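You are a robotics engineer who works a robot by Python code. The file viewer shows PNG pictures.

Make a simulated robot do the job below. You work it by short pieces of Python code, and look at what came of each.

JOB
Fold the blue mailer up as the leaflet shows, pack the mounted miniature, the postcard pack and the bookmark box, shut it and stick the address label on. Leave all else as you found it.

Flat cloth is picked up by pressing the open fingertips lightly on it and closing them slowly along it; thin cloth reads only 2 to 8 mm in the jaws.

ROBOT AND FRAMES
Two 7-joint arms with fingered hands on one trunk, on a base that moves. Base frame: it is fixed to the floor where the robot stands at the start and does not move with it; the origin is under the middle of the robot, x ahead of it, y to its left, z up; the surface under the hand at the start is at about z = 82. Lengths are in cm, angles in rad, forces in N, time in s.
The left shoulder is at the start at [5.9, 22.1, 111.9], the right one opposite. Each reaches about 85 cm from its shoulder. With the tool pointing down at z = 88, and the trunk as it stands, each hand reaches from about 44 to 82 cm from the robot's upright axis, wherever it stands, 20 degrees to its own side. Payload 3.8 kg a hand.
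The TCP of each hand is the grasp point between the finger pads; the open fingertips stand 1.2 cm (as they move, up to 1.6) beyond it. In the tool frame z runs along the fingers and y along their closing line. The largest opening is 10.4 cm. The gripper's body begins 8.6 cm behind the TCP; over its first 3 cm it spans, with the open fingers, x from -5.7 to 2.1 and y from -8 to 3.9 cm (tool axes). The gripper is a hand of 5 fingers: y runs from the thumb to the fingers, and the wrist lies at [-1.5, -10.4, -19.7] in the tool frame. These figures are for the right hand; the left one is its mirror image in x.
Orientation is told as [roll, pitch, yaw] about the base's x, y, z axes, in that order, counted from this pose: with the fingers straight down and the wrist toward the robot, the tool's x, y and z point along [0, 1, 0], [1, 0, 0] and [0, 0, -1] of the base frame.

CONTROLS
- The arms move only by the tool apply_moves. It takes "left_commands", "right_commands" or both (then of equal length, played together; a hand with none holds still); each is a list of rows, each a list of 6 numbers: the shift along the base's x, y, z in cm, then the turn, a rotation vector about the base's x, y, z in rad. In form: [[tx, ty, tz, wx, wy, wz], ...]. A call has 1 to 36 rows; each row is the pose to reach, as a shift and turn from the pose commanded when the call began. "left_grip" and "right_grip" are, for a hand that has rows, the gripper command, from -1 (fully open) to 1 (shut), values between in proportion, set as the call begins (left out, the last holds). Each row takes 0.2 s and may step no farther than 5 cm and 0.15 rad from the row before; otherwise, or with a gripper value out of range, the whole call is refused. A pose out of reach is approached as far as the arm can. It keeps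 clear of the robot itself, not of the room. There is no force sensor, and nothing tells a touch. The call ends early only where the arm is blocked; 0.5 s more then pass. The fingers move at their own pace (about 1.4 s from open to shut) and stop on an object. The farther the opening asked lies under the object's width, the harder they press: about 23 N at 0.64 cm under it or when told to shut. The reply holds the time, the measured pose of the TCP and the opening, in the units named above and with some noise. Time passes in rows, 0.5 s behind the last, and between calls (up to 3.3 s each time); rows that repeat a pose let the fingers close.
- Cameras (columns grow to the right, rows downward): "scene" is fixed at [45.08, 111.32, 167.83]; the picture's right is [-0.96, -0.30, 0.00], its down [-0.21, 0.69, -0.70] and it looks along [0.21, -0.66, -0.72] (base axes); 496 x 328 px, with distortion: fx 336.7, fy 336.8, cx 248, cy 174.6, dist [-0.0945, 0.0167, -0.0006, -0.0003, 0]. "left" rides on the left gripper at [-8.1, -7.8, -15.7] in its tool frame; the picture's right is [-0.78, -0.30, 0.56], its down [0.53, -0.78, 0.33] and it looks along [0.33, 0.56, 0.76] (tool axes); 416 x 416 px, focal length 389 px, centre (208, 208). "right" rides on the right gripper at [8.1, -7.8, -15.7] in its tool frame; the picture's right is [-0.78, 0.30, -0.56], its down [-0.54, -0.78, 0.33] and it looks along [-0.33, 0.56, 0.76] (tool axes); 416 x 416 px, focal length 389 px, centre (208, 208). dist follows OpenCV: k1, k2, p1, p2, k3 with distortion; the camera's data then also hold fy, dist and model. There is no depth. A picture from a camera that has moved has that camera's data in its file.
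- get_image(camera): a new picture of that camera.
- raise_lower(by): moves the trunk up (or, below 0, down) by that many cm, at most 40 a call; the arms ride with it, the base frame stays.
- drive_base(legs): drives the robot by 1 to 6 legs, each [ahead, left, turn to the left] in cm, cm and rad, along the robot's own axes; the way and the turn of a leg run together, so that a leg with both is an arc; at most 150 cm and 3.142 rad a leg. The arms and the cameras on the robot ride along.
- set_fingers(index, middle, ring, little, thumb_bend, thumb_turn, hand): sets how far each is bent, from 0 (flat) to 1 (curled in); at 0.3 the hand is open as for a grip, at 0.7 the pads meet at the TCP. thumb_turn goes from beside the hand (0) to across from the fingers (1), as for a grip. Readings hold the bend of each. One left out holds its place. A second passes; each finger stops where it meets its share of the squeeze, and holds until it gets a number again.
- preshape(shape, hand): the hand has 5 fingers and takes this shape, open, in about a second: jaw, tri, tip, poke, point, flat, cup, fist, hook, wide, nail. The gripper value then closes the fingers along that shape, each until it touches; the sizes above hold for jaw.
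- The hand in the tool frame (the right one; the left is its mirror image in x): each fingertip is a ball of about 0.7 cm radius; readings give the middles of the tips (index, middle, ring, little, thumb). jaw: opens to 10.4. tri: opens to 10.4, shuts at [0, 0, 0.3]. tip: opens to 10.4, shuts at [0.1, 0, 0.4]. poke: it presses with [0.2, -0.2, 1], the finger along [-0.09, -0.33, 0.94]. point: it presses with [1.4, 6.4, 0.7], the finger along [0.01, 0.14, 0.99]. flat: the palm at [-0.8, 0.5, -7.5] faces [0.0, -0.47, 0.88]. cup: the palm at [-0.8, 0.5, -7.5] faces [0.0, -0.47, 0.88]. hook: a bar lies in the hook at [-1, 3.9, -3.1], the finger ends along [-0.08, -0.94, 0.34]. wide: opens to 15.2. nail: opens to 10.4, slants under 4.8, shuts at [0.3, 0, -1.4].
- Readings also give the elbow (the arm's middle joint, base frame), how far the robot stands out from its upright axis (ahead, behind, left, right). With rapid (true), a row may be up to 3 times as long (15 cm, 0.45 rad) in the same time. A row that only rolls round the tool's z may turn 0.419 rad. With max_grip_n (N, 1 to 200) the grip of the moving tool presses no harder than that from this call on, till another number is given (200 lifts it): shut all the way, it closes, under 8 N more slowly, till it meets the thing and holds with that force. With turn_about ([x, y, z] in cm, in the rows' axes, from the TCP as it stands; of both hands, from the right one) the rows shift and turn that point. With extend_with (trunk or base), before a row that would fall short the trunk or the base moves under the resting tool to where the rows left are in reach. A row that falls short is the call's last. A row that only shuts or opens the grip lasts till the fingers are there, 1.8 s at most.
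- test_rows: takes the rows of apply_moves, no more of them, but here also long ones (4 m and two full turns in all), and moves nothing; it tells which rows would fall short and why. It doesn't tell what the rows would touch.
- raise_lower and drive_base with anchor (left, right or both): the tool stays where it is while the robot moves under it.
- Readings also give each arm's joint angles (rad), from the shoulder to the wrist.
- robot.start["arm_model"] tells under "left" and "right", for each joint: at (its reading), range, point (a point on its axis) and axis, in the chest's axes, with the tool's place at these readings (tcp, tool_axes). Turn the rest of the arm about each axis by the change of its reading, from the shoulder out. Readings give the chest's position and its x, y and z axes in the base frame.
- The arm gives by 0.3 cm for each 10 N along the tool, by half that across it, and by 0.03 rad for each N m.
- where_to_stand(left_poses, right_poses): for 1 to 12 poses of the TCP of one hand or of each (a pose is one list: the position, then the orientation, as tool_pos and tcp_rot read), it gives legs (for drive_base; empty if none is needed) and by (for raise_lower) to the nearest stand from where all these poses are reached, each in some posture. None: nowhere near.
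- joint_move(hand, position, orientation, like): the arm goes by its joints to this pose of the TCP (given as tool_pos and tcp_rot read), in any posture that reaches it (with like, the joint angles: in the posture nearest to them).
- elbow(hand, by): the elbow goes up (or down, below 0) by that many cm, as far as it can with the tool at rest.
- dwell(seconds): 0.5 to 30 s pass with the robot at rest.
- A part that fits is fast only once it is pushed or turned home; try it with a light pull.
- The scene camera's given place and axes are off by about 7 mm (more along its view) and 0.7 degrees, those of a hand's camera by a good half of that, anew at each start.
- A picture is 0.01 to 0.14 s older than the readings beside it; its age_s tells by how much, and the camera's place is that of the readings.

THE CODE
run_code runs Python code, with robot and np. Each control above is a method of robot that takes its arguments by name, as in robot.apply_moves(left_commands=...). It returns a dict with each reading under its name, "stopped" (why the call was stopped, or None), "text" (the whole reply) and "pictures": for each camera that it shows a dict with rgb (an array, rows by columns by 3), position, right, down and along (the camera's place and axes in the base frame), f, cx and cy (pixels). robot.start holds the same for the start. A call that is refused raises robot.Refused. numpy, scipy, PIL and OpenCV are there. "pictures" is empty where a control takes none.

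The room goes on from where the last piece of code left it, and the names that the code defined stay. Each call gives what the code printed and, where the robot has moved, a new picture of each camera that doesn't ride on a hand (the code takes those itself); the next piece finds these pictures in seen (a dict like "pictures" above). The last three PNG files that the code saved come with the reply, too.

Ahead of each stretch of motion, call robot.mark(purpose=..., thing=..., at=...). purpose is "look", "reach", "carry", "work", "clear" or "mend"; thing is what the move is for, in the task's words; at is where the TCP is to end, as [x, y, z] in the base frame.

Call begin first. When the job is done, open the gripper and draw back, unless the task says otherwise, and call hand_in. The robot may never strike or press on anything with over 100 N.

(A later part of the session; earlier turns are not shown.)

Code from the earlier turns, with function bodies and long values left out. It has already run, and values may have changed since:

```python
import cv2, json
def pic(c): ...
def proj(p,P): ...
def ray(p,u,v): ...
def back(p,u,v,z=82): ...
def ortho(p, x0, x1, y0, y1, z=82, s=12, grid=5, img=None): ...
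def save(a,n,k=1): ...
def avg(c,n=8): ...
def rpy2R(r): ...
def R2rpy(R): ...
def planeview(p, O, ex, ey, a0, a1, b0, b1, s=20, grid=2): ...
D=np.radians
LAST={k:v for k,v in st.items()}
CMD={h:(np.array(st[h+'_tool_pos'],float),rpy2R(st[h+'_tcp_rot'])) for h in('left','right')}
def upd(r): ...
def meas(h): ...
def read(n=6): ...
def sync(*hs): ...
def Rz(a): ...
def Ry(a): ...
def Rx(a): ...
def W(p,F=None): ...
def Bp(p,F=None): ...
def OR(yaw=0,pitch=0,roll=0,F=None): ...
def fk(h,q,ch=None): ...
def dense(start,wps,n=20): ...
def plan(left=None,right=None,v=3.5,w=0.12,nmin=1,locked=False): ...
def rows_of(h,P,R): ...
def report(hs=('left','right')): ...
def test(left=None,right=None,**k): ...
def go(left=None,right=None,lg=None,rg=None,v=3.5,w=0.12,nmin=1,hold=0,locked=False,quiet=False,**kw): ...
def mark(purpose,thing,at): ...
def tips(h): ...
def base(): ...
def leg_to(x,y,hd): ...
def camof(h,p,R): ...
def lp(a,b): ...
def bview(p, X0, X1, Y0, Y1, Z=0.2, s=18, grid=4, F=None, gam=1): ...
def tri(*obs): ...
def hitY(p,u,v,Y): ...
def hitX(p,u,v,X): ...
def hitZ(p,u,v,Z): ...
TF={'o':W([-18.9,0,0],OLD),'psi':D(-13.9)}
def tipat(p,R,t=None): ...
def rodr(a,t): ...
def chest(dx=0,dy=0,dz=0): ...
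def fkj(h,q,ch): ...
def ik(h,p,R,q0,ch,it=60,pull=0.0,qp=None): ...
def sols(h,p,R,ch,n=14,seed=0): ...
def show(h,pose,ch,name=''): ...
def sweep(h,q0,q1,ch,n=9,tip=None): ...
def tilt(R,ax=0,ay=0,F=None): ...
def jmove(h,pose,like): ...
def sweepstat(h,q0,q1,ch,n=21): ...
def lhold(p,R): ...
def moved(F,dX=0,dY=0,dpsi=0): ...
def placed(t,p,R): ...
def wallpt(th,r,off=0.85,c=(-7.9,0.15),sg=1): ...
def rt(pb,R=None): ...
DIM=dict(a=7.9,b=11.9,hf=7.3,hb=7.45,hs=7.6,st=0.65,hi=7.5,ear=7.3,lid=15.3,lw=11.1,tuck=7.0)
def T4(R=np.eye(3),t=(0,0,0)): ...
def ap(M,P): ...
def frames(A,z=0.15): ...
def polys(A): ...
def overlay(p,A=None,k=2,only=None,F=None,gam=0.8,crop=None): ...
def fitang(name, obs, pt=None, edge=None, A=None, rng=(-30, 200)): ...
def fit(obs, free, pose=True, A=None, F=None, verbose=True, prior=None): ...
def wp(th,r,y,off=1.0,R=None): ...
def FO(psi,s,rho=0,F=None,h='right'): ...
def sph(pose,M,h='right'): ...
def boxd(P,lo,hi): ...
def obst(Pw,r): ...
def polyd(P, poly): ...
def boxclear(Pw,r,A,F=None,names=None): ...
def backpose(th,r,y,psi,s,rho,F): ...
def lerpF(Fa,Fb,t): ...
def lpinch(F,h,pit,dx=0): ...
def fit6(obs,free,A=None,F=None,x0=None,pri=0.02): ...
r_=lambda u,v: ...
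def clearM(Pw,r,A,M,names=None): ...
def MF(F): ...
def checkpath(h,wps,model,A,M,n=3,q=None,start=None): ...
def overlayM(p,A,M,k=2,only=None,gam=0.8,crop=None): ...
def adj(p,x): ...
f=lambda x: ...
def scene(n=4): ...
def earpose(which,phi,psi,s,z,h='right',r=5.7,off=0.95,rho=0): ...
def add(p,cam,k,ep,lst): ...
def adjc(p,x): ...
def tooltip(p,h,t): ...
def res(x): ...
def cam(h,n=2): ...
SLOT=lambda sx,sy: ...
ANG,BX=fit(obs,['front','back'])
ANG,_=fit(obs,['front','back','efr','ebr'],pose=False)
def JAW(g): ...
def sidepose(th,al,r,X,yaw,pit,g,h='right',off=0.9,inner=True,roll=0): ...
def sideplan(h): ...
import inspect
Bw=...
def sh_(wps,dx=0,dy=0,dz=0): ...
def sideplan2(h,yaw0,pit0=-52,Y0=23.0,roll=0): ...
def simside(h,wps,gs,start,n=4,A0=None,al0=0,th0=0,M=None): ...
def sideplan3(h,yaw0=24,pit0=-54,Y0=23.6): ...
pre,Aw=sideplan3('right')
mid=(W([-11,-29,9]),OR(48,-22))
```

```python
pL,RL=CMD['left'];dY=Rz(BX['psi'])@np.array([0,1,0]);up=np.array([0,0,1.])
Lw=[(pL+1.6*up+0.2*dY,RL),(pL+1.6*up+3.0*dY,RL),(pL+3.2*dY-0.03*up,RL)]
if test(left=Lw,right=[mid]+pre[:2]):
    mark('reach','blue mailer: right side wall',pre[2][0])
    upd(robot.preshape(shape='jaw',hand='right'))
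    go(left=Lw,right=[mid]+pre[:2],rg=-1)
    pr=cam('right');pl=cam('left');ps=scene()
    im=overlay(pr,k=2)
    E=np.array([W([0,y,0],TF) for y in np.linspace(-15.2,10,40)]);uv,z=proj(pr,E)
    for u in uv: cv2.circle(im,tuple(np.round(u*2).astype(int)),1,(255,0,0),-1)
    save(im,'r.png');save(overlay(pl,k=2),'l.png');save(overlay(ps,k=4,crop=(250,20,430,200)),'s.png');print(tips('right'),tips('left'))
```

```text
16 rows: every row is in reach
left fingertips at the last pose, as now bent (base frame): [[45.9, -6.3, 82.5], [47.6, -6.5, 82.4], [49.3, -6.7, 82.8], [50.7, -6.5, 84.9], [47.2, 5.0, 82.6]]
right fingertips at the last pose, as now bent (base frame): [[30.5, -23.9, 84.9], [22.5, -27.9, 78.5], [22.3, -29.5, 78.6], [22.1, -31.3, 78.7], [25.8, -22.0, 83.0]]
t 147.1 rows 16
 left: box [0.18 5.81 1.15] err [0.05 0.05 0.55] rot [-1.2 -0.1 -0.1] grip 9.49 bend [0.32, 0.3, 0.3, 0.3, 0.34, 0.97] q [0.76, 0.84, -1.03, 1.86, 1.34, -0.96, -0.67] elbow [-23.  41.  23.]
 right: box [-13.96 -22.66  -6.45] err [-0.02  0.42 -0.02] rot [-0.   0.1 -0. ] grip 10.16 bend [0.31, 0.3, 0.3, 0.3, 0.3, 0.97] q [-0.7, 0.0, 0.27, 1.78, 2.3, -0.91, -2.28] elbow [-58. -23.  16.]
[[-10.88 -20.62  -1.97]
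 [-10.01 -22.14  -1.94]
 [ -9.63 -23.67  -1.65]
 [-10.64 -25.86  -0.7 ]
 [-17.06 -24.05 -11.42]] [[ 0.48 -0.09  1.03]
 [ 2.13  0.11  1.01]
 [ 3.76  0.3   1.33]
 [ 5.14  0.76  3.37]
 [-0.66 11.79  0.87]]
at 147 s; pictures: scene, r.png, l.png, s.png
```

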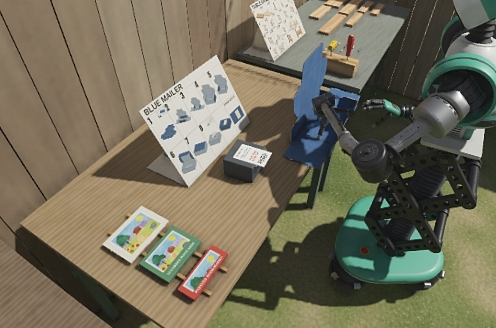

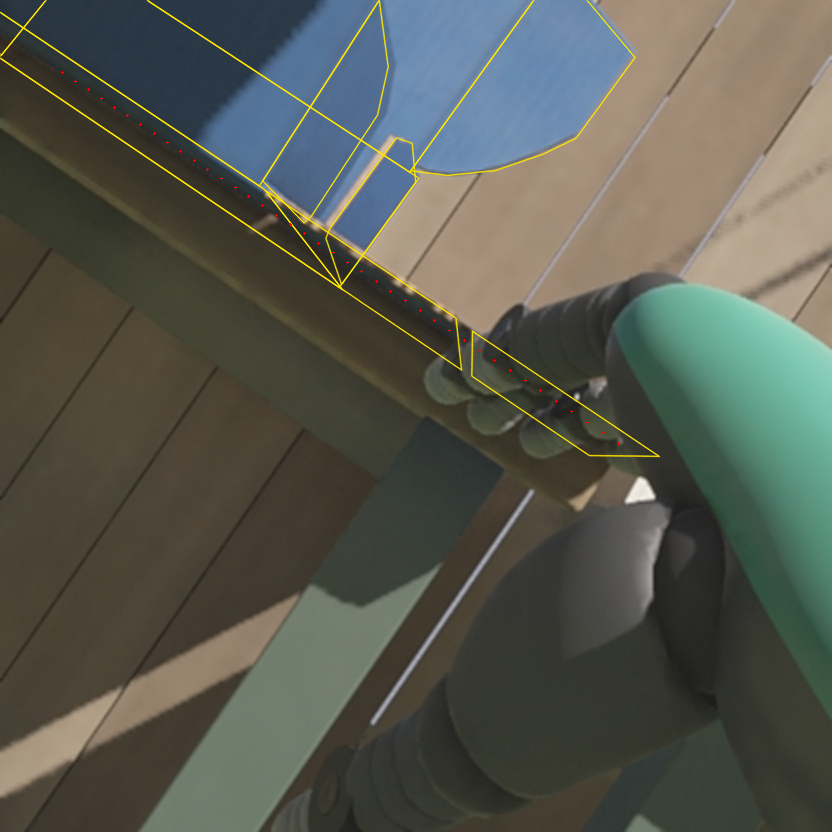

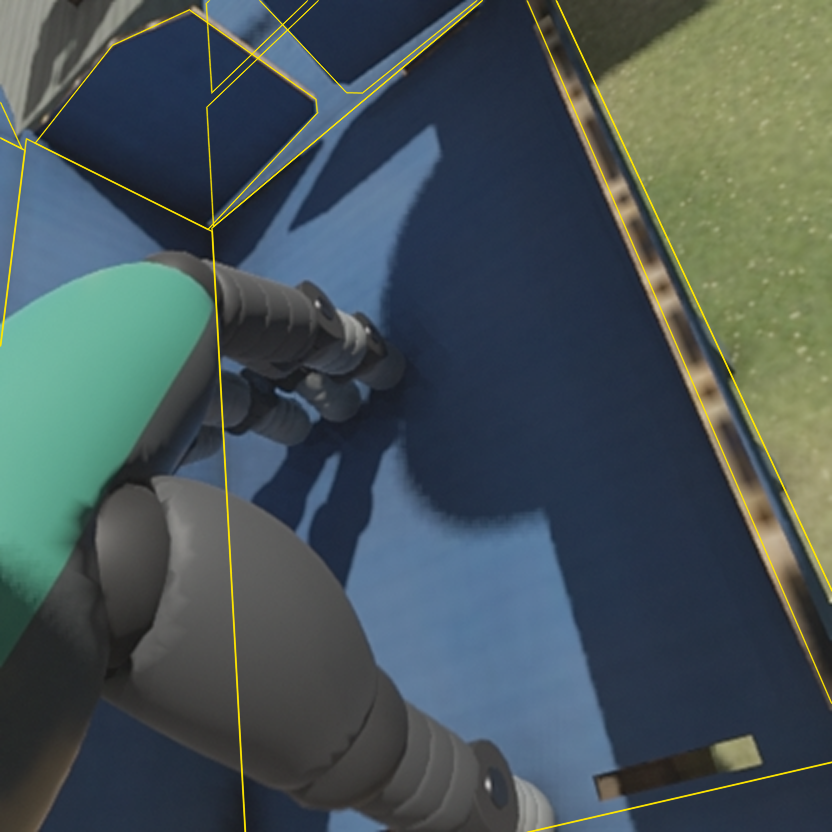

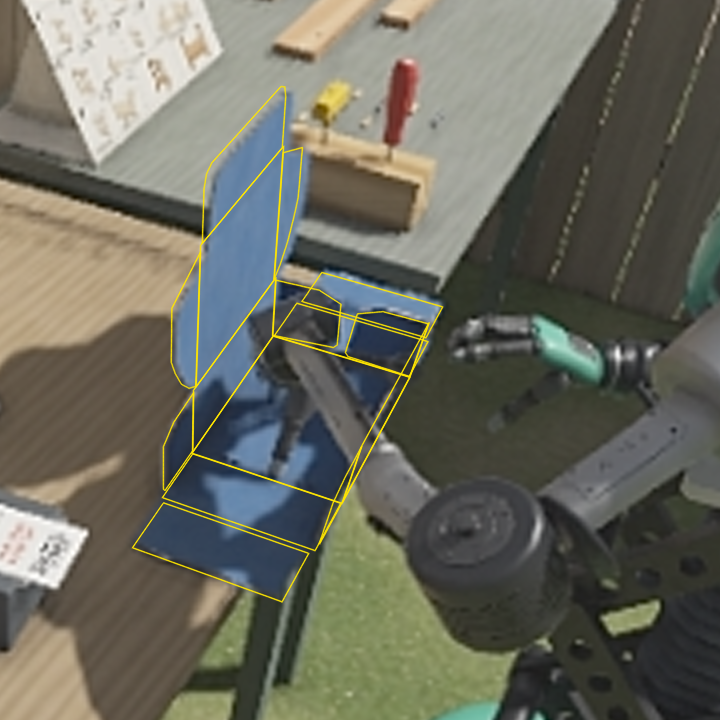

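```python
Bw=[sidepose(89,35,5.4,-1.6,90,-24,0.0),sidepose(90,62,5.4,-1.2,90,-16,0.0),sidepose(90,90,5.4,-1,90,-9,0.0),sidepose(90,115,5.4,-1,90,-3,0.0),sidepose(90,138,5.2,-1,90,0,0.0)]
fin=(W([-1,-11.55,3]),OR(90,0))
test(right=pre[2:]+Aw+Bw+[fin])
for w in Bw: print(Bp(w[0]).round(2))
A=dict(ANG)
simside('right',Bw,[0.0]*6,sidepose(86,15,5.3,-2.2,86,-30,0.0),n=2,th0=84,al0=15)
print(Bp(Aw[-1][0]))
```

```text
19 rows: every row is in reach
right fingertips at the last pose, as now bent (base frame): [[42.8, -11.5, 84.8], [44.5, -11.7, 84.7], [46.1, -11.9, 85.1], [47.6, -12.6, 87.0], [41.0, -23.1, 84.9]]
[ -0.98 -12.69  12.41]
[ -0.58 -10.45  11.14]
[-0.38 -9.32  9.01]
[-0.38 -9.36  6.88]
[ -0.38 -10.41   5.14]
0.00 th 86 al 15 gap 0.1 ir sph 0 edge 0.0 table 9.7 grey 17.5 {} {}
0.50 th 90 al 21 gap 0.0 ir sph 4 edge 0.0 table 9.8 grey 18.7 {} {}
1.00 th 90 al 34 gap 0.0 ir sph 4 edge 0.0 table 9.9 grey 19.8 {} {}
1.50 th 90 al 49 gap 0.0 ir sph 4 edge 0.0 table 9.7 grey 20.6 {} {}
2.00 th 90 al 64 gap 0.0 ir sph 4 edge 0.0 table 9.1 grey 21.2 {'sr': (1.7, 16)} {}
2.50 th 90 al 77 gap 0.0 ir sph 4 edge 0.0 table 8.3 grey 21.4 {'ebr': (2.3, 16), 'efr': (2.3, 16), 'sr': (0.7, 16)} {}
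3.00 th 90 al 92 gap 0.0 ir sph 4 edge 0.0 table 7.4 grey 21.4 {'ebr': (1.4, 16), 'efr': (1.4, 16), 'sr': (-0.2, 16)} {}
3.50 th 90 al 104 gap 0.0 ir sph 4 edge 0.0 table 6.5 grey 21.0 {'ebr': (0.9, 16), 'efr': (0.9, 16), 'sr': (-0.2, 16)} {}
4.00 th 90 al 117 gap 0.0 ir sph 4 edge 0.0 table 5.6 grey 20.7 {'ebr': (0.8, 16), 'efr': (0.7, 16), 'sr': (-0.1, 16)} {}
4.50 th 90 al 127 gap 0.0 ir sph 4 edge 0.0 table 4.8 grey 20.1 {'ebr': (1.0, 16), 'efr': (1.0, 16), 'sr': (0.2, 16)} {}
5.00 th 90 al 139 gap 0.0 ir sph 4 edge 0.0 table 3.9 grey 19.2 {'ebr': (1.5, 16), 'efr': (1.7, 16), 'sr': (1.0, 16)} {}
[ -1.94770038 -17.54963134  11.14687009]
at 149 s; pictures: scene
```

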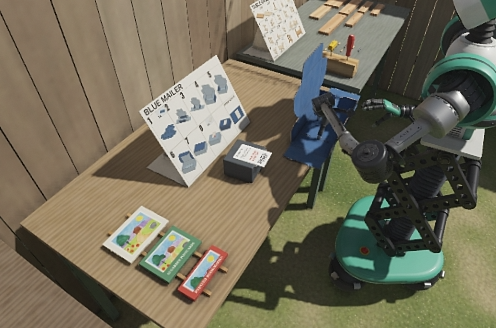

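```python
mark('work','blue mailer: right side wall',Aw[-1][0])
go(right=pre[2:]+Aw[:3],v=1.8)
pr=cam('right');pl=cam('left');ps=scene()
A=dict(ANG);A['sr']=35;A['ir']=10
save(overlay(pr,A,k=2),'r.png');save(overlay(pl,A,k=2),'l.png');save(overlay(ps,A,k=4,crop=(250,20,430,200)),'s.png');print(tips('right'),tips('left'))
```

```text
t 151.1 rows 7
 left: box [0.22 5.85 1.04] err [0.1  0.09 0.44] rot [-1.  -0.3  0.4] grip 9.07 bend [0.32, 0.29, 0.3, 0.3, 0.38, 0.97] q [0.76, 0.84, -1.03, 1.86, 1.33, -0.96, -0.66] elbow [-23.  40.  23.]
 right: box [ -9.26 -22.76   0.31] err [-0.07  0.1   0.08] rot [ 0.  -0.1  0.4] grip 10.09 bend [0.31, 0.31, 0.3, 0.3, 0.3, 0.97] q [-0.67, 0.23, 0.22, 1.97, 2.29, -0.74, -2.06] elbow [-58. -30.  16.]
[[ -6.44 -20.4    4.81]
 [ -5.54 -21.76   4.76]
 [ -4.86 -23.29   5.13]
 [ -5.62 -25.58   6.07]
 [-12.16 -24.48  -4.67]] [[ 0.57 -0.04  0.91]
 [ 2.55 -0.04  0.94]
 [ 3.84  0.37  1.21]
 [ 5.21  0.83  3.25]
 [-0.84 11.24  0.76]]
at 151 s; pictures: scene, r.png, l.png, s.png
```

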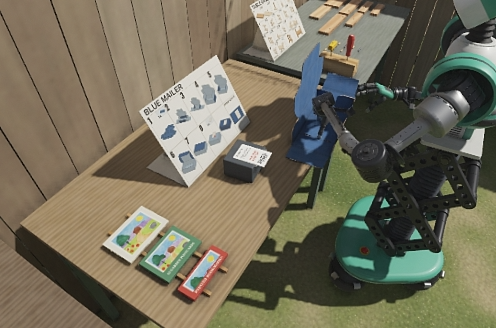

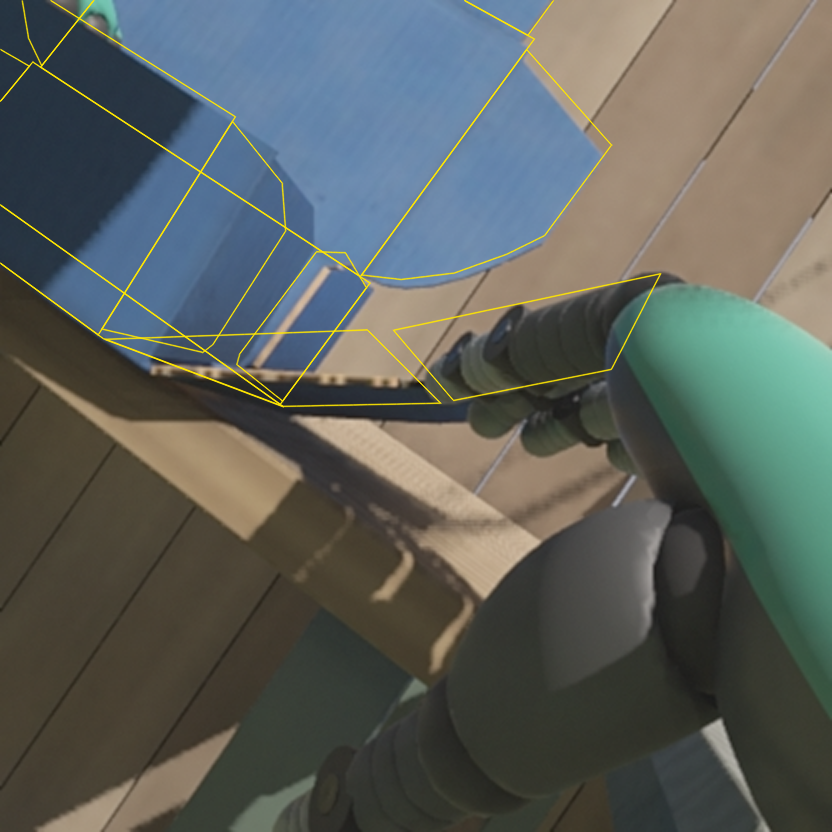

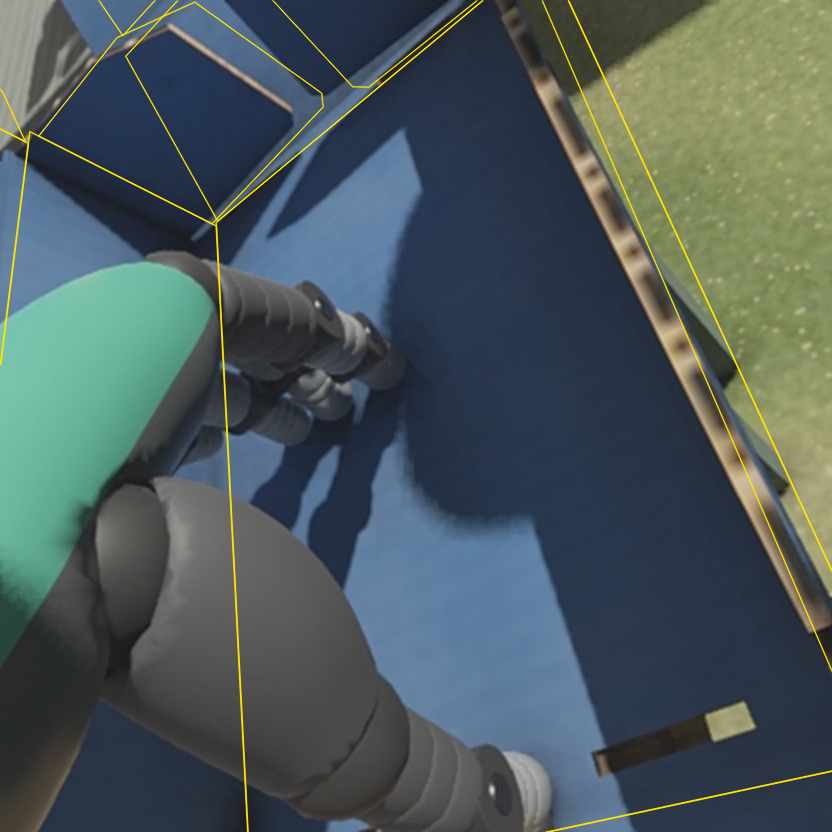

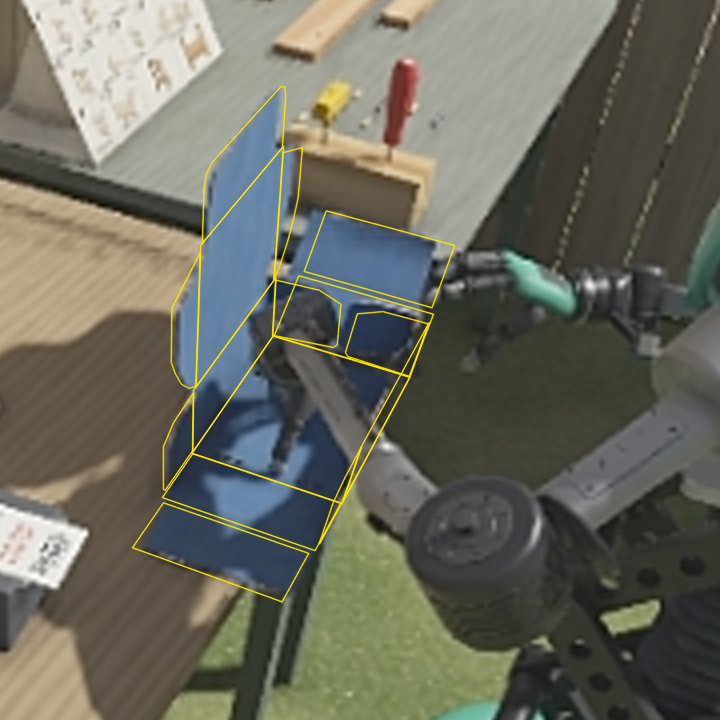

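```python
print(SLOT)
A=dict(ANG);A['sr']=30;A['ir']=10
obs=[(pl,85,13.5,'ebr',[5.7,-7.4,0]),(pl,147,55,'ebr',[0.6,-7.4,0]),(pl,336.5,370,'base',[-4.12,11.42,0.14]),(pl,410,313,'front',[-7.3,11.7,0]),(pl,254,8,'front',[-7.3,11.7,0],[-7.3,-11.7,0]),
     (pr,139,76,'front',[-7.3,-11.7,0]),(pr,76,186,'base',[-7.9,-11.9,0]),(pr,200,191.5,'sr',[-7.8,0,0],[-7.8,-7.7,0]),(pr,301,79,'dr',[12.4,-6.5,0]),(pr,185,143,'eb'+'r',[7.15,0,0])]
A1,F1=fit(obs,['sr','ebr','front','back'],A=A)
save(overlay(pr,A1,k=2,F=F1),'r.png');save(overlay(pl,A1,k=2,F=F1),'l.png');save(overlay(ps,A1,k=4,crop=(250,20,430,200),F=F1),'s.png')
```

```text
<function <lambda> at 0x7f0ea40222a0>
pose TF [ 5.35 11.22  0.  ] 5.8 {'sr': np.float64(29.4), 'ebr': np.float64(87.1), 'front': np.float64(85.4), 'back': np.float64(85.2)} res [-0.8 -0.6 -0.8  1.  -0.4 -0.1 -0.3 -1.5  0.7 -1.8  0.7 -1.4 -4.9  0.
  0.2 -2.  -1.4  2.6]
at 151 s; pictures: r.png, l.png, s.png
```

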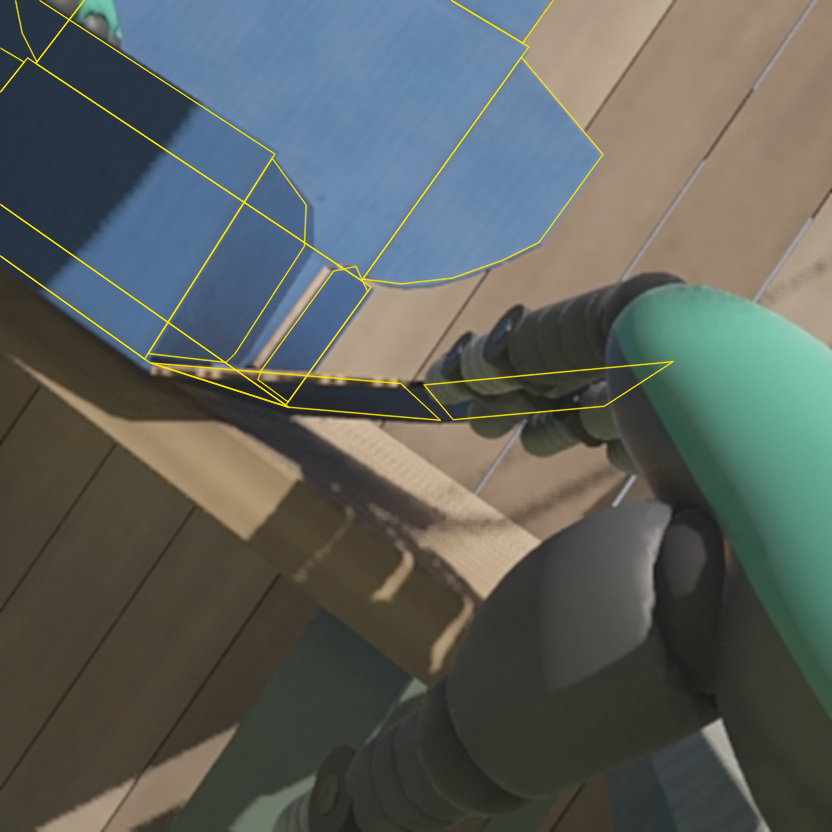

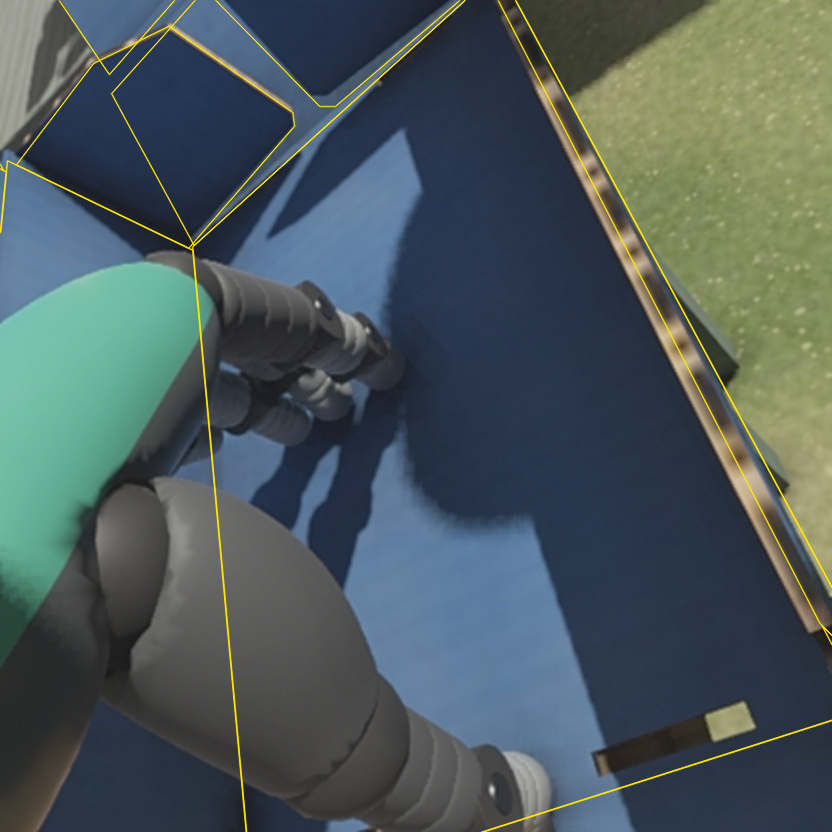

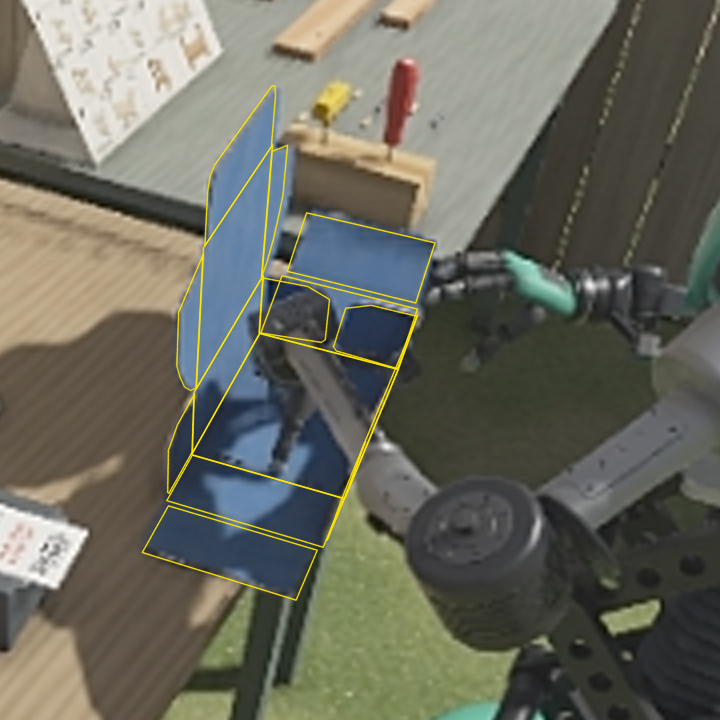

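```python
BX=F1;ANG.update(front=85.6,back=84.8,ebr=88)
def sidep2(th,al,r,X,yaw,pit,g,h='right',k=8,low=0.1,roll=None):
    # finger k (sphere index) at X, r on the inner panel; hand rolled so that the index tip lies 'low' below the ring tip; touching the panel's outer face
    sg=-1 if h=='right' else 1;mir=np.array([1,1,1] if h=='right' else [-1,1,1]);t=D(th);a=D(al);d=DIM;J=JAW(g);S=J[:,:3]*mir
    T=np.array([d['b'],0.15])+d['hs']*np.array([np.cos(t),np.sin(t)])+d['st']*np.array([np.cos(t+a/2),np.sin(t+a/2)])
    e=np.array([0,sg*np.cos(t+a),np.sin(t+a)]);N=np.array([0,-sg*np.sin(t+a),np.cos(t+a)]);Z=Rz(BX['psi'])
    R0=OR(-sg*yaw,pit)
    if roll is None:
        c=[(abs(((R0@Rz(D(ro)))@(S[0]-S[8]))@(Z@N)+low)+0.002*abs(ro),ro) for ro in np.arange(-40,41)];roll=min(c)[1]
    R=R0@Rz(D(roll));Q=(S-S[k])@R.T@Z
    c=np.array([X,sg*T[0],T[1]])+r*e
    under=(Q[:,0]+X>-7.4)&((Q@e)+r<7.6);under[16:]=False
    off=((Q@N)+J[:,3]+0.14)[under].max()
    return placed(S[k],W(c-off*N),R),roll
print(tips('right'))
WL=[(30,7,3.6,-6.6,45,-56),(38,9,3.2,-5.2,62,-55),(55,11,3.6,-2.8,76,-48),(72,13,4.6,-0.3,85,-39),(86,15,5.3,1.6,90,-30)]
Aw2=[]
for w in WL:
    p,ro=sidep2(*w,-1);Aw2.append(p);print(ro,np.array([Bp(p[0]+p[1]@t) for t in JAW(-1)[[0,4,8,12,16],:3]]).round(1).tolist(),Bp(p[0]+p[1]@JAW(-1)[16,:3],TF).round(1))
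simside('right',Aw2,[-1]*6,CMD['right'],n=4,th0=25,al0=9)
test(right=Aw2+Bw)
```

```text
[[ -8.49 -19.62   4.81]
 [ -7.68 -21.04   4.76]
 [ -7.1  -22.61   5.13]
 [ -8.01 -24.84   6.07]
 [-14.47 -23.31  -4.67]]
-26 [[-9.2, -21.3, 3.7], [-7.7, -22.1, 4.2], [-6.6, -23.1, 5.1], [-6.3, -24.6, 6.5], [-9.3, -29.5, -4.9]] [ -0.9 -19.1  -4.9]
-22 [[-8.2, -20.4, 5.7], [-6.6, -20.8, 6.1], [-5.2, -21.4, 6.9], [-4.4, -22.8, 8.3], [-6.7, -28.2, -3.1]] [  1.5 -17.6  -3.1]
-17 [[-6.1, -18.6, 8.9], [-4.4, -18.6, 9.2], [-2.8, -19.0, 9.9], [-1.6, -20.1, 11.3], [-3.9, -26.9, 0.8]] [  4.1 -15.9   0.8]
-11 [[-3.6, -15.9, 11.9], [-1.9, -15.7, 12.0], [-0.3, -15.8, 12.6], [1.1, -16.6, 14.0], [-1.6, -25.0, 4.8]] [  6.3 -13.9   4.8]
-6 [[-1.8, -12.6, 13.4], [-0.1, -12.4, 13.4], [1.6, -12.4, 13.9], [3.1, -13.0, 15.3], [0.1, -22.7, 7.6]] [  7.7 -11.4   7.6]
0.00 th 30 al 10 gap 0.0 ir sph 0 edge 1.0 table 4.0 grey 5.8 {'sr': (0.6, 0)} {}
0.25 th 30 al 10 gap 0.6 ir sph 0 edge 1.2 table 3.8 grey 4.1 {'sr': (1.5, 0)} {}
0.50 th 30 al 10 gap 1.0 ir sph 9 edge 0.7 table 3.6 grey 1.9 {'sr': (2.1, 0)} {}
0.75 th 30 al 10 gap 0.8 ir sph 9 edge 0.6 table 3.4 grey 0.0 {'sr': (2.3, 0)} {}
1.00 th 30 al 10 gap 0.3 ir sph 13 edge 0.0 table 3.2 grey -0.9 {'sr': (2.2, 0)} {}
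1.25 th 30 al 10 gap 0.1 ir sph 13 edge 0.0 table 3.0 grey -0.8 {'sr': (2.0, 0)} {}
1.50 th 32 al 11 gap 0.1 ir sph 13 edge 0.0 table 2.5 grey -0.8 {'sr': (1.8, 0)} {}
1.75 th 34 al 11 gap 0.1 ir sph 9 edge 0.0 table 2.0 grey -0.4 {'sr': (1.7, 0)} {}
2.00 th 38 al 11 gap 0.1 ir sph 9 edge 0.0 table 1.5 grey 0.2 {'sr': (1.7, 0)} {}
2.25 th 41 al 11 gap 0.1 ir sph 5 edge 0.0 table 1.2 grey 1.5 {'sr': (1.6, 0)} {'block': 3.3}
2.50 th 46 al 12 gap 0.1 ir sph 4 edge 0.0 table 0.8 grey 2.8 {'sr': (1.8, 0)} {'block': 1.8}
2.75 th 50 al 12 gap 0.1 ir sph 4 edge 0.0 table 0.4 grey 3.7 {'sr': (2.1, 0)} {'block': 1.0}
3.00 th 55 al 12 gap 0.1 ir sph 4 edge 0.0 table 0.2 grey 4.7 {'sr': (2.5, 0)} {'block': 0.9, 'driver': 3.4}
3.25 th 60 al 13 gap 0.1 ir sph 4 edge 0.0 table 1.0 grey 5.7 {} {'block': 2.0, 'driver': 2.3}
3.50 th 64 al 13 gap 0.0 ir sph 4 edge 0.0 table 2.0 grey 6.5 {} {'block': 3.4, 'driver': 1.2}
3.75 th 68 al 13 gap 0.1 ir sph 4 edge 0.0 table 3.0 grey 7.5 {} {'driver': 0.1}
4.00 th 72 al 14 gap 0.1 ir sph 4 edge 0.0 table 4.0 grey 8.5 {} {'driver': -0.6}
4.25 th 76 al 14 gap 0.1 ir sph 4 edge 0.0 table 4.7 grey 9.3 {} {'driver': -0.5}
4.50 th 79 al 14 gap 0.1 ir sph 4 edge 0.0 table 5.5 grey 10.2 {} {'driver': -0.1}
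4.75 th 82 al 15 gap 0.0 ir sph 4 edge 0.0 table 6.2 grey 11.1 {} {'driver': 0.7}
5.00 th 86 al 15 gap 0.1 ir sph 4 edge 0.0 table 6.8 grey 12.1 {} {'driver': 2.0}
20 rows: every row is in reach
right fingertips at the last pose, as now bent (base frame): [[43.7, -10.5, 87.0], [45.3, -10.7, 86.9], [46.9, -11.0, 87.3], [48.4, -11.6, 89.2], [41.8, -22.2, 87.1]]
at 153 s; pictures: scene
```

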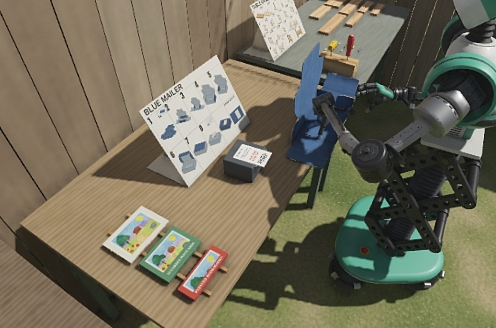

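```python
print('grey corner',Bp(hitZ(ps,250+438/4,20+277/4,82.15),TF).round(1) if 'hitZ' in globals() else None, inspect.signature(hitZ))
Rc=CMD['right'][1];midtip=CMD['right'][0]+Rc@JAW(-1)[4,:3];print(Bp(midtip))
R1=OR(46,-56)@Rz(D(-13))
w1=placed(JAW(-1)[4,:3],midtip+Rz(BX['psi'])@np.array([0.15,0,0.1]),R1)
WL=[((42,10,3.4,-5.5,57,-54),-16),((58,12,3.9,-3.6,66,-46),-24),((73,13,4.7,-1.5,72,-37),-22),((86,15,5.3,0.4,80,-29),-14)]
Aw2=[w1]
for w,ro in WL:
    p,r_=sidep2(*w,-1,roll=ro);Aw2.append(p)
for p in Aw2: print(np.array([Bp(p[0]+p[1]@t) for t in JAW(-1)[[0,4,8,12,16],:3]]).round(1).tolist(),Bp(p[0]+p[1]@JAW(-1)[16,:3],TF).round(1))
simside('right',Aw2,[-1]*6,CMD['right'],n=4,th0=25,al0=9)
test(right=Aw2+Bw)
```

```text
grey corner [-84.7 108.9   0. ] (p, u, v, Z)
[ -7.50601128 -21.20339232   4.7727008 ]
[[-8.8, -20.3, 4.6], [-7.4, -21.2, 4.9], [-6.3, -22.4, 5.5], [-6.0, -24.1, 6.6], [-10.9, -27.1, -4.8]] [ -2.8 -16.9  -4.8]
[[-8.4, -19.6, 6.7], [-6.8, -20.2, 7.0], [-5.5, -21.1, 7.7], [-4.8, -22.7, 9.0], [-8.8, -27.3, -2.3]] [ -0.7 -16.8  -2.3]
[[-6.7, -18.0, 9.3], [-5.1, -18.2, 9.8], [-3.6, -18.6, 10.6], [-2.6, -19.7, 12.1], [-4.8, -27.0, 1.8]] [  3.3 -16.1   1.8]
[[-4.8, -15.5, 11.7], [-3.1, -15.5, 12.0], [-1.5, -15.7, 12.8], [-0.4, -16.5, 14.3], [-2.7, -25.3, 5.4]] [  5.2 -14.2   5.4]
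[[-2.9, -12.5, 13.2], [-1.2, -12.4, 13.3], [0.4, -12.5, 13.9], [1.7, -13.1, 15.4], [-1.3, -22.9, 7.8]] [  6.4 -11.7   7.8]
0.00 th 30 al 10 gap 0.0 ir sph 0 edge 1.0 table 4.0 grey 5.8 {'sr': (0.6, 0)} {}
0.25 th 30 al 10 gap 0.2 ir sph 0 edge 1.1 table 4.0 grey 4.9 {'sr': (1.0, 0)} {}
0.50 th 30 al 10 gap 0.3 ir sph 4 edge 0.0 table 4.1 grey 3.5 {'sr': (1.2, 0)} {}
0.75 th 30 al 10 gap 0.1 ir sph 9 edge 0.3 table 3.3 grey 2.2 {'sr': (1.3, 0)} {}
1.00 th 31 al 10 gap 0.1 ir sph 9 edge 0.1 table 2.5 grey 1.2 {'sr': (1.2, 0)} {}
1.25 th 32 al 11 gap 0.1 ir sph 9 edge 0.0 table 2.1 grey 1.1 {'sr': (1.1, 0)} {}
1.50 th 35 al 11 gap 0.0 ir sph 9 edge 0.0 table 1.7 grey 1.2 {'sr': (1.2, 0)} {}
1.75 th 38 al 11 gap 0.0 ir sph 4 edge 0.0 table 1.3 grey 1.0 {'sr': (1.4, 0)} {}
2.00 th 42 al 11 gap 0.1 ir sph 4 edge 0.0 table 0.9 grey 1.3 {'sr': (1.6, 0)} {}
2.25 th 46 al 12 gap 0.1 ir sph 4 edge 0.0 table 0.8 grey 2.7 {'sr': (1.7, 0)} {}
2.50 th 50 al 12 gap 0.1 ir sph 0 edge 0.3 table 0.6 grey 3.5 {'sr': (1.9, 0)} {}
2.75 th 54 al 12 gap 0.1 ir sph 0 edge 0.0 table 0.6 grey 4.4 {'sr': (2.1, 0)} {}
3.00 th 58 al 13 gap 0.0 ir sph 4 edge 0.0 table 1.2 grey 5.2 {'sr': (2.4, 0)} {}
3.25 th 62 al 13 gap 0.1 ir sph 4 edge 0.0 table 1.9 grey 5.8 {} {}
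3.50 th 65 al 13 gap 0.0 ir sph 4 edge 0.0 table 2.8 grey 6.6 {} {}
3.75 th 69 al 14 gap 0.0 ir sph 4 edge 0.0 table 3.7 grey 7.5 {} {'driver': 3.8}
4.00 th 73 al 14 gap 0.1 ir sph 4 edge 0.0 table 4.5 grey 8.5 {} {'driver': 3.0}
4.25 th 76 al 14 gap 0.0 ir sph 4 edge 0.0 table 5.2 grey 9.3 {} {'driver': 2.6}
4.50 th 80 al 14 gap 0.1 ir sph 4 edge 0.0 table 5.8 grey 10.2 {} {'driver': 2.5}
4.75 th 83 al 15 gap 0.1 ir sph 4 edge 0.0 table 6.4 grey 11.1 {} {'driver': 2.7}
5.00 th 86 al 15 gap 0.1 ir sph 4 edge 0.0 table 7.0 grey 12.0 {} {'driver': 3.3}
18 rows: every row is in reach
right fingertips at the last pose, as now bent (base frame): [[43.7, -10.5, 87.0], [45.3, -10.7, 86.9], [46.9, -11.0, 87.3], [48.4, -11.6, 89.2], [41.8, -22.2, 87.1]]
at 155 s; pictures: scene
```

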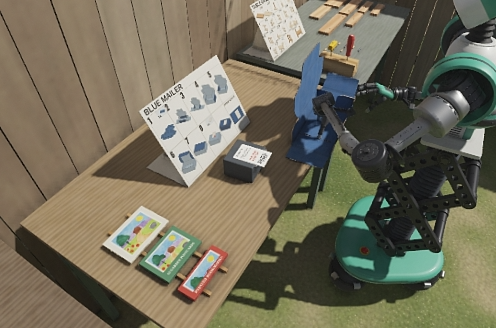

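```python
WL=[((44,10,3.4,-5.7,55,-53),-16),((60,12,3.9,-4.4,63,-45),-26),((74,13,4.7,-2.0,72,-37),-24),((86,15,5.3,0.4,80,-29),-14)]
Aw2=[w1]+[sidep2(*w,-1,roll=ro)[0] for w,ro in WL]
simside('right',Aw2[:3],[-1]*6,CMD['right'],n=2,th0=25,al0=9)
pL,RL=CMD['left']
go(left=[(pL-0.25*up,RL)]*1+[(pL-0.26*up,RL)],right=Aw2[:3],v=1.6,w=0.1)
pr=cam('right');pl=cam('left');ps=scene()
A=dict(ANG);A['sr']=60;A['ir']=12
save(overlay(pr,A,k=2),'r.png');save(overlay(pl,A,k=2),'l.png');save(overlay(ps,A,k=4,crop=(250,20,430,200)),'s.png');print(tips('right'),tips('left'))
```

```text
0.00 th 30 al 10 gap 0.0 ir sph 0 edge 1.0 table 4.0 grey 5.8 {'sr': (0.6, 0)} {}
0.50 th 30 al 10 gap 0.3 ir sph 9 edge 0.5 table 4.1 grey 3.5 {'sr': (1.3, 0)} {}
1.00 th 31 al 10 gap 0.1 ir sph 9 edge 0.1 table 2.5 grey 1.2 {'sr': (1.2, 0)} {}
1.50 th 36 al 11 gap 0.1 ir sph 4 edge 0.0 table 1.8 grey 1.5 {'sr': (1.2, 0)} {}
2.00 th 44 al 12 gap 0.1 ir sph 4 edge 0.0 table 1.1 grey 2.3 {'sr': (1.6, 0)} {}
2.50 th 53 al 12 gap 0.1 ir sph 4 edge 0.0 table 0.5 grey 4.1 {'sr': (2.0, 0)} {}
3.00 th 60 al 13 gap 0.0 ir sph 0 edge 0.1 table 1.6 grey 5.4 {'sr': (2.4, 0)} {}
t 160.8 rows 12
 left: box [-0.11  5.97  1.05] err [ 0.12 -0.08  0.71] rot [-1.4 -0.2  0.5] grip 9.1 bend [0.32, 0.3, 0.3, 0.3, 0.38, 0.97] q [0.76, 0.84, -1.03, 1.86, 1.33, -0.96, -0.66] elbow [-21.  42.  23.]
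 right: box [ -6.43 -22.33   5.99] err [-0.03  0.1  -0.14] rot [ 0.2 -0.3 -0.3] grip 10.17 bend [0.31, 0.3, 0.3, 0.3, 0.3, 0.97] q [0.0, 0.76, -0.03, 1.66, 2.15, -1.38, -1.9] elbow [-43. -40.  17.]
[[ -7.49 -17.65   9.27]
 [ -5.92 -17.64   9.88]
 [ -4.5  -18.12  10.62]
 [ -3.64 -19.84  12.35]
 [ -5.75 -26.8    2.02]] [[-0.13  0.07  0.96]
 [ 1.57  0.22  0.87]
 [ 3.17  0.28  1.26]
 [ 4.56  0.66  3.3 ]
 [-0.7  11.54  0.79]]
at 161 s; pictures: scene, r.png, l.png, s.png
```

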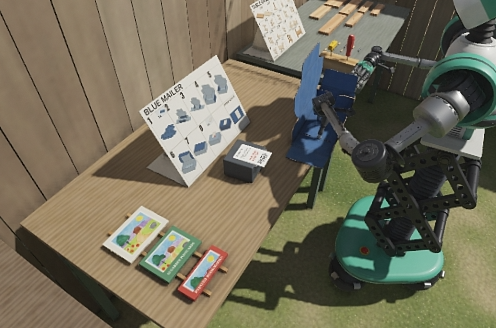

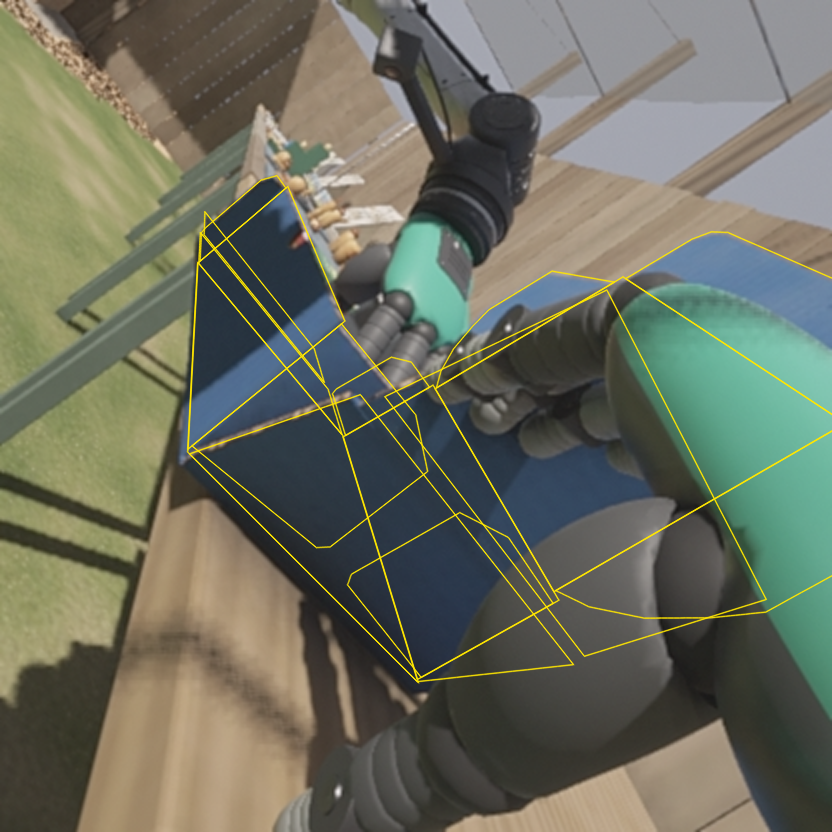

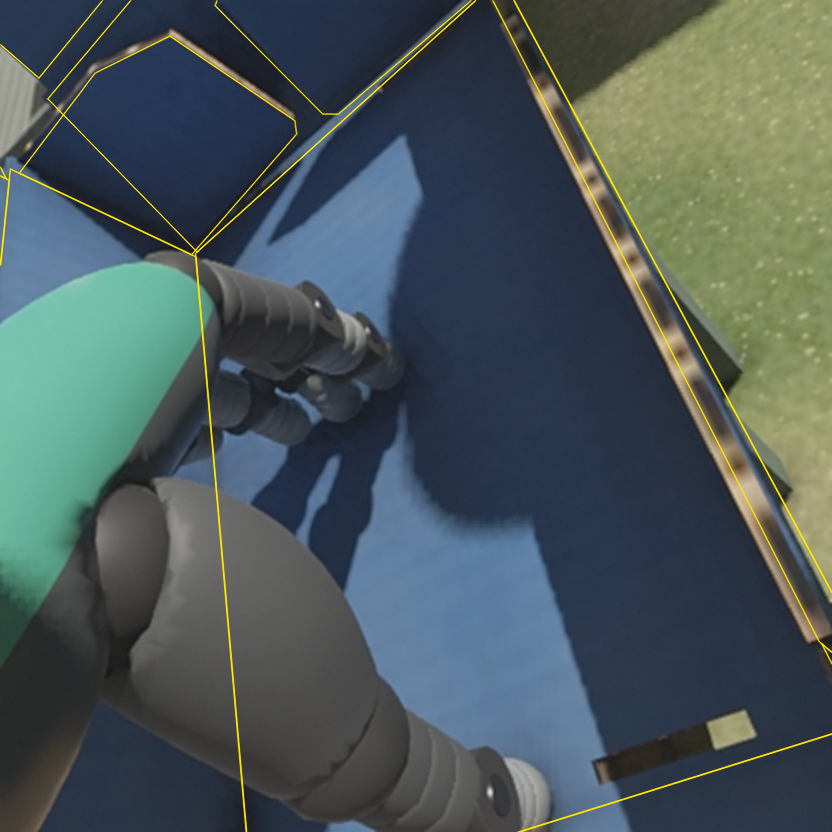

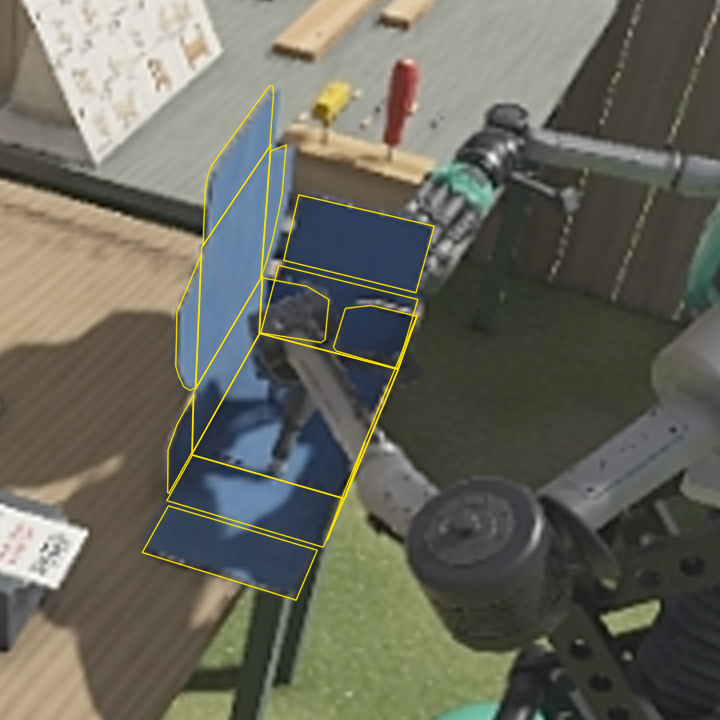

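```python
g0=-0.15
Bw=[sidepose(89,36,5.4,-2.2,85,-23,g0),sidepose(90,62,5.4,-1.8,89,-15,g0),sidepose(90,90,5.3,-1.5,90,-7,g0),sidepose(90,115,5.3,-1.5,90,-2,g0)]
simside('right',Aw2[3:]+Bw,[-1,-1,-1,g0,g0,g0,g0],CMD['right'],n=2,th0=58,al0=12)
PL,rl=sph(meas('left'),JAW(-1),'left')
for al,w in zip((36,62,90,115),Bw):
    PR,rr=sph(w,JAW(g0));A=dict(ANG);A['sr']=90;A['ir']=al
    print(al,(np.linalg.norm(PR[:,None]-PL[None],axis=2)-rr[:,None]-rl[None]).min().round(1),clearM(PL,rl,A,MF(BX),['ir']),Bp(w[0]+w[1]@JAW(g0)[16,:3]).round(1))
if test(right=Aw2[3:]+Bw):
    go(right=Aw2[3:],v=2,w=0.11)
    pr=cam('right');pl=cam('left');ps=scene()
    A=dict(ANG);A['sr']=86;A['ir']=15
    save(overlay(pr,A,k=2),'r.png');save(overlay(pl,A,k=2),'l.png');save(overlay(ps,A,k=4,crop=(250,20,430,200)),'s.png');print(tips('right'),tips('left'))
```

```text
0.00 th 60 al 13 gap 0.0 ir sph 0 edge 0.1 table 1.6 grey 5.4 {'sr': (2.4, 0)} {}
0.50 th 67 al 13 gap 0.0 ir sph 4 edge 0.0 table 3.1 grey 6.9 {} {}
1.00 th 74 al 14 gap 0.1 ir sph 4 edge 0.0 table 4.6 grey 8.7 {} {'driver': 3.0}
1.50 th 80 al 14 gap 0.1 ir sph 4 edge 0.0 table 5.9 grey 10.3 {} {'driver': 2.4}
2.00 th 86 al 15 gap 0.1 ir sph 4 edge 0.0 table 7.0 grey 12.0 {} {'driver': 3.3}
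2.50 th 90 al 20 gap 0.0 ir sph 4 edge 0.0 table 8.6 grey 15.4 {} {}
3.00 th 90 al 34 gap 0.0 ir sph 0 edge 0.0 table 9.7 grey 18.8 {} {}
3.50 th 90 al 49 gap 0.0 ir sph 4 edge 0.0 table 9.6 grey 19.6 {} {}
4.00 th 90 al 64 gap 0.0 ir sph 4 edge 0.0 table 9.0 grey 20.2 {'sr': (2.3, 16)} {}
4.50 th 90 al 77 gap 0.0 ir sph 4 edge 0.0 table 8.4 grey 20.4 {'sr': (1.4, 16)} {}
5.00 th 90 al 92 gap 0.0 ir sph 4 edge 0.0 table 7.5 grey 20.4 {'ebr': (2.1, 16), 'efr': (2.0, 16), 'sr': (0.7, 16)} {}
5.50 th 90 al 104 gap 0.0 ir sph 4 edge 0.0 table 6.7 grey 20.0 {'ebr': (1.7, 16), 'efr': (1.6, 16), 'sr': (0.7, 16)} {}
6.00 th 90 al 117 gap 0.0 ir sph 4 edge 0.0 table 5.7 grey 19.6 {'ebr': (1.6, 16), 'efr': (1.5, 16), 'sr': (0.7, 16)} {}
36 10.3 {} [ -2.2 -16.4  10.5]
62 7.5 {} [ -1.3 -14.4   9.8]
90 5.1 {} [ -0.9 -13.5   8.3]
115 4.2 {} [ -0.9 -13.6   6.5]
9 rows: every row is in reach
right fingertips at the last pose, as now bent (base frame): [[44.2, -10.4, 89.0], [45.9, -10.5, 88.9], [47.5, -10.6, 89.3], [49.0, -11.2, 91.2], [43.1, -22.1, 88.7]]
t 165.3 rows 6
 left: box [-0.14  6.01  1.06] err [ 0.08 -0.05  0.72] rot [-1.6 -0.2  0.2] grip 9.14 bend [0.32, 0.3, 0.3, 0.3, 0.38, 0.97] q [0.75, 0.84, -1.03, 1.86, 1.33, -0.96, -0.67] elbow [-22.  42.  23.]
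 right: box [ -1.78 -17.65  10.67] err [ 0.03  0.16 -0.08] rot [ 0.2 -0.1  0. ] grip 10.16 bend [0.31, 0.3, 0.3, 0.3, 0.3, 0.97] q [0.48, 0.77, -0.37, 1.62, 1.96, -1.44, -1.46] elbow [-33. -41.  20.]
[[ -2.9  -12.48  13.07]
 [ -1.26 -12.16  13.3 ]
 [  0.33 -12.3   13.79]
 [  1.76 -13.48  15.6 ]
 [ -1.2  -22.82   7.66]] [[-0.19  0.1   0.98]
 [ 1.51  0.25  0.89]
 [ 3.1   0.29  1.29]
 [ 4.5   0.68  3.33]
 [-0.71 11.57  0.79]]
at 166 s; pictures: scene, r.png, l.png, s.png
```

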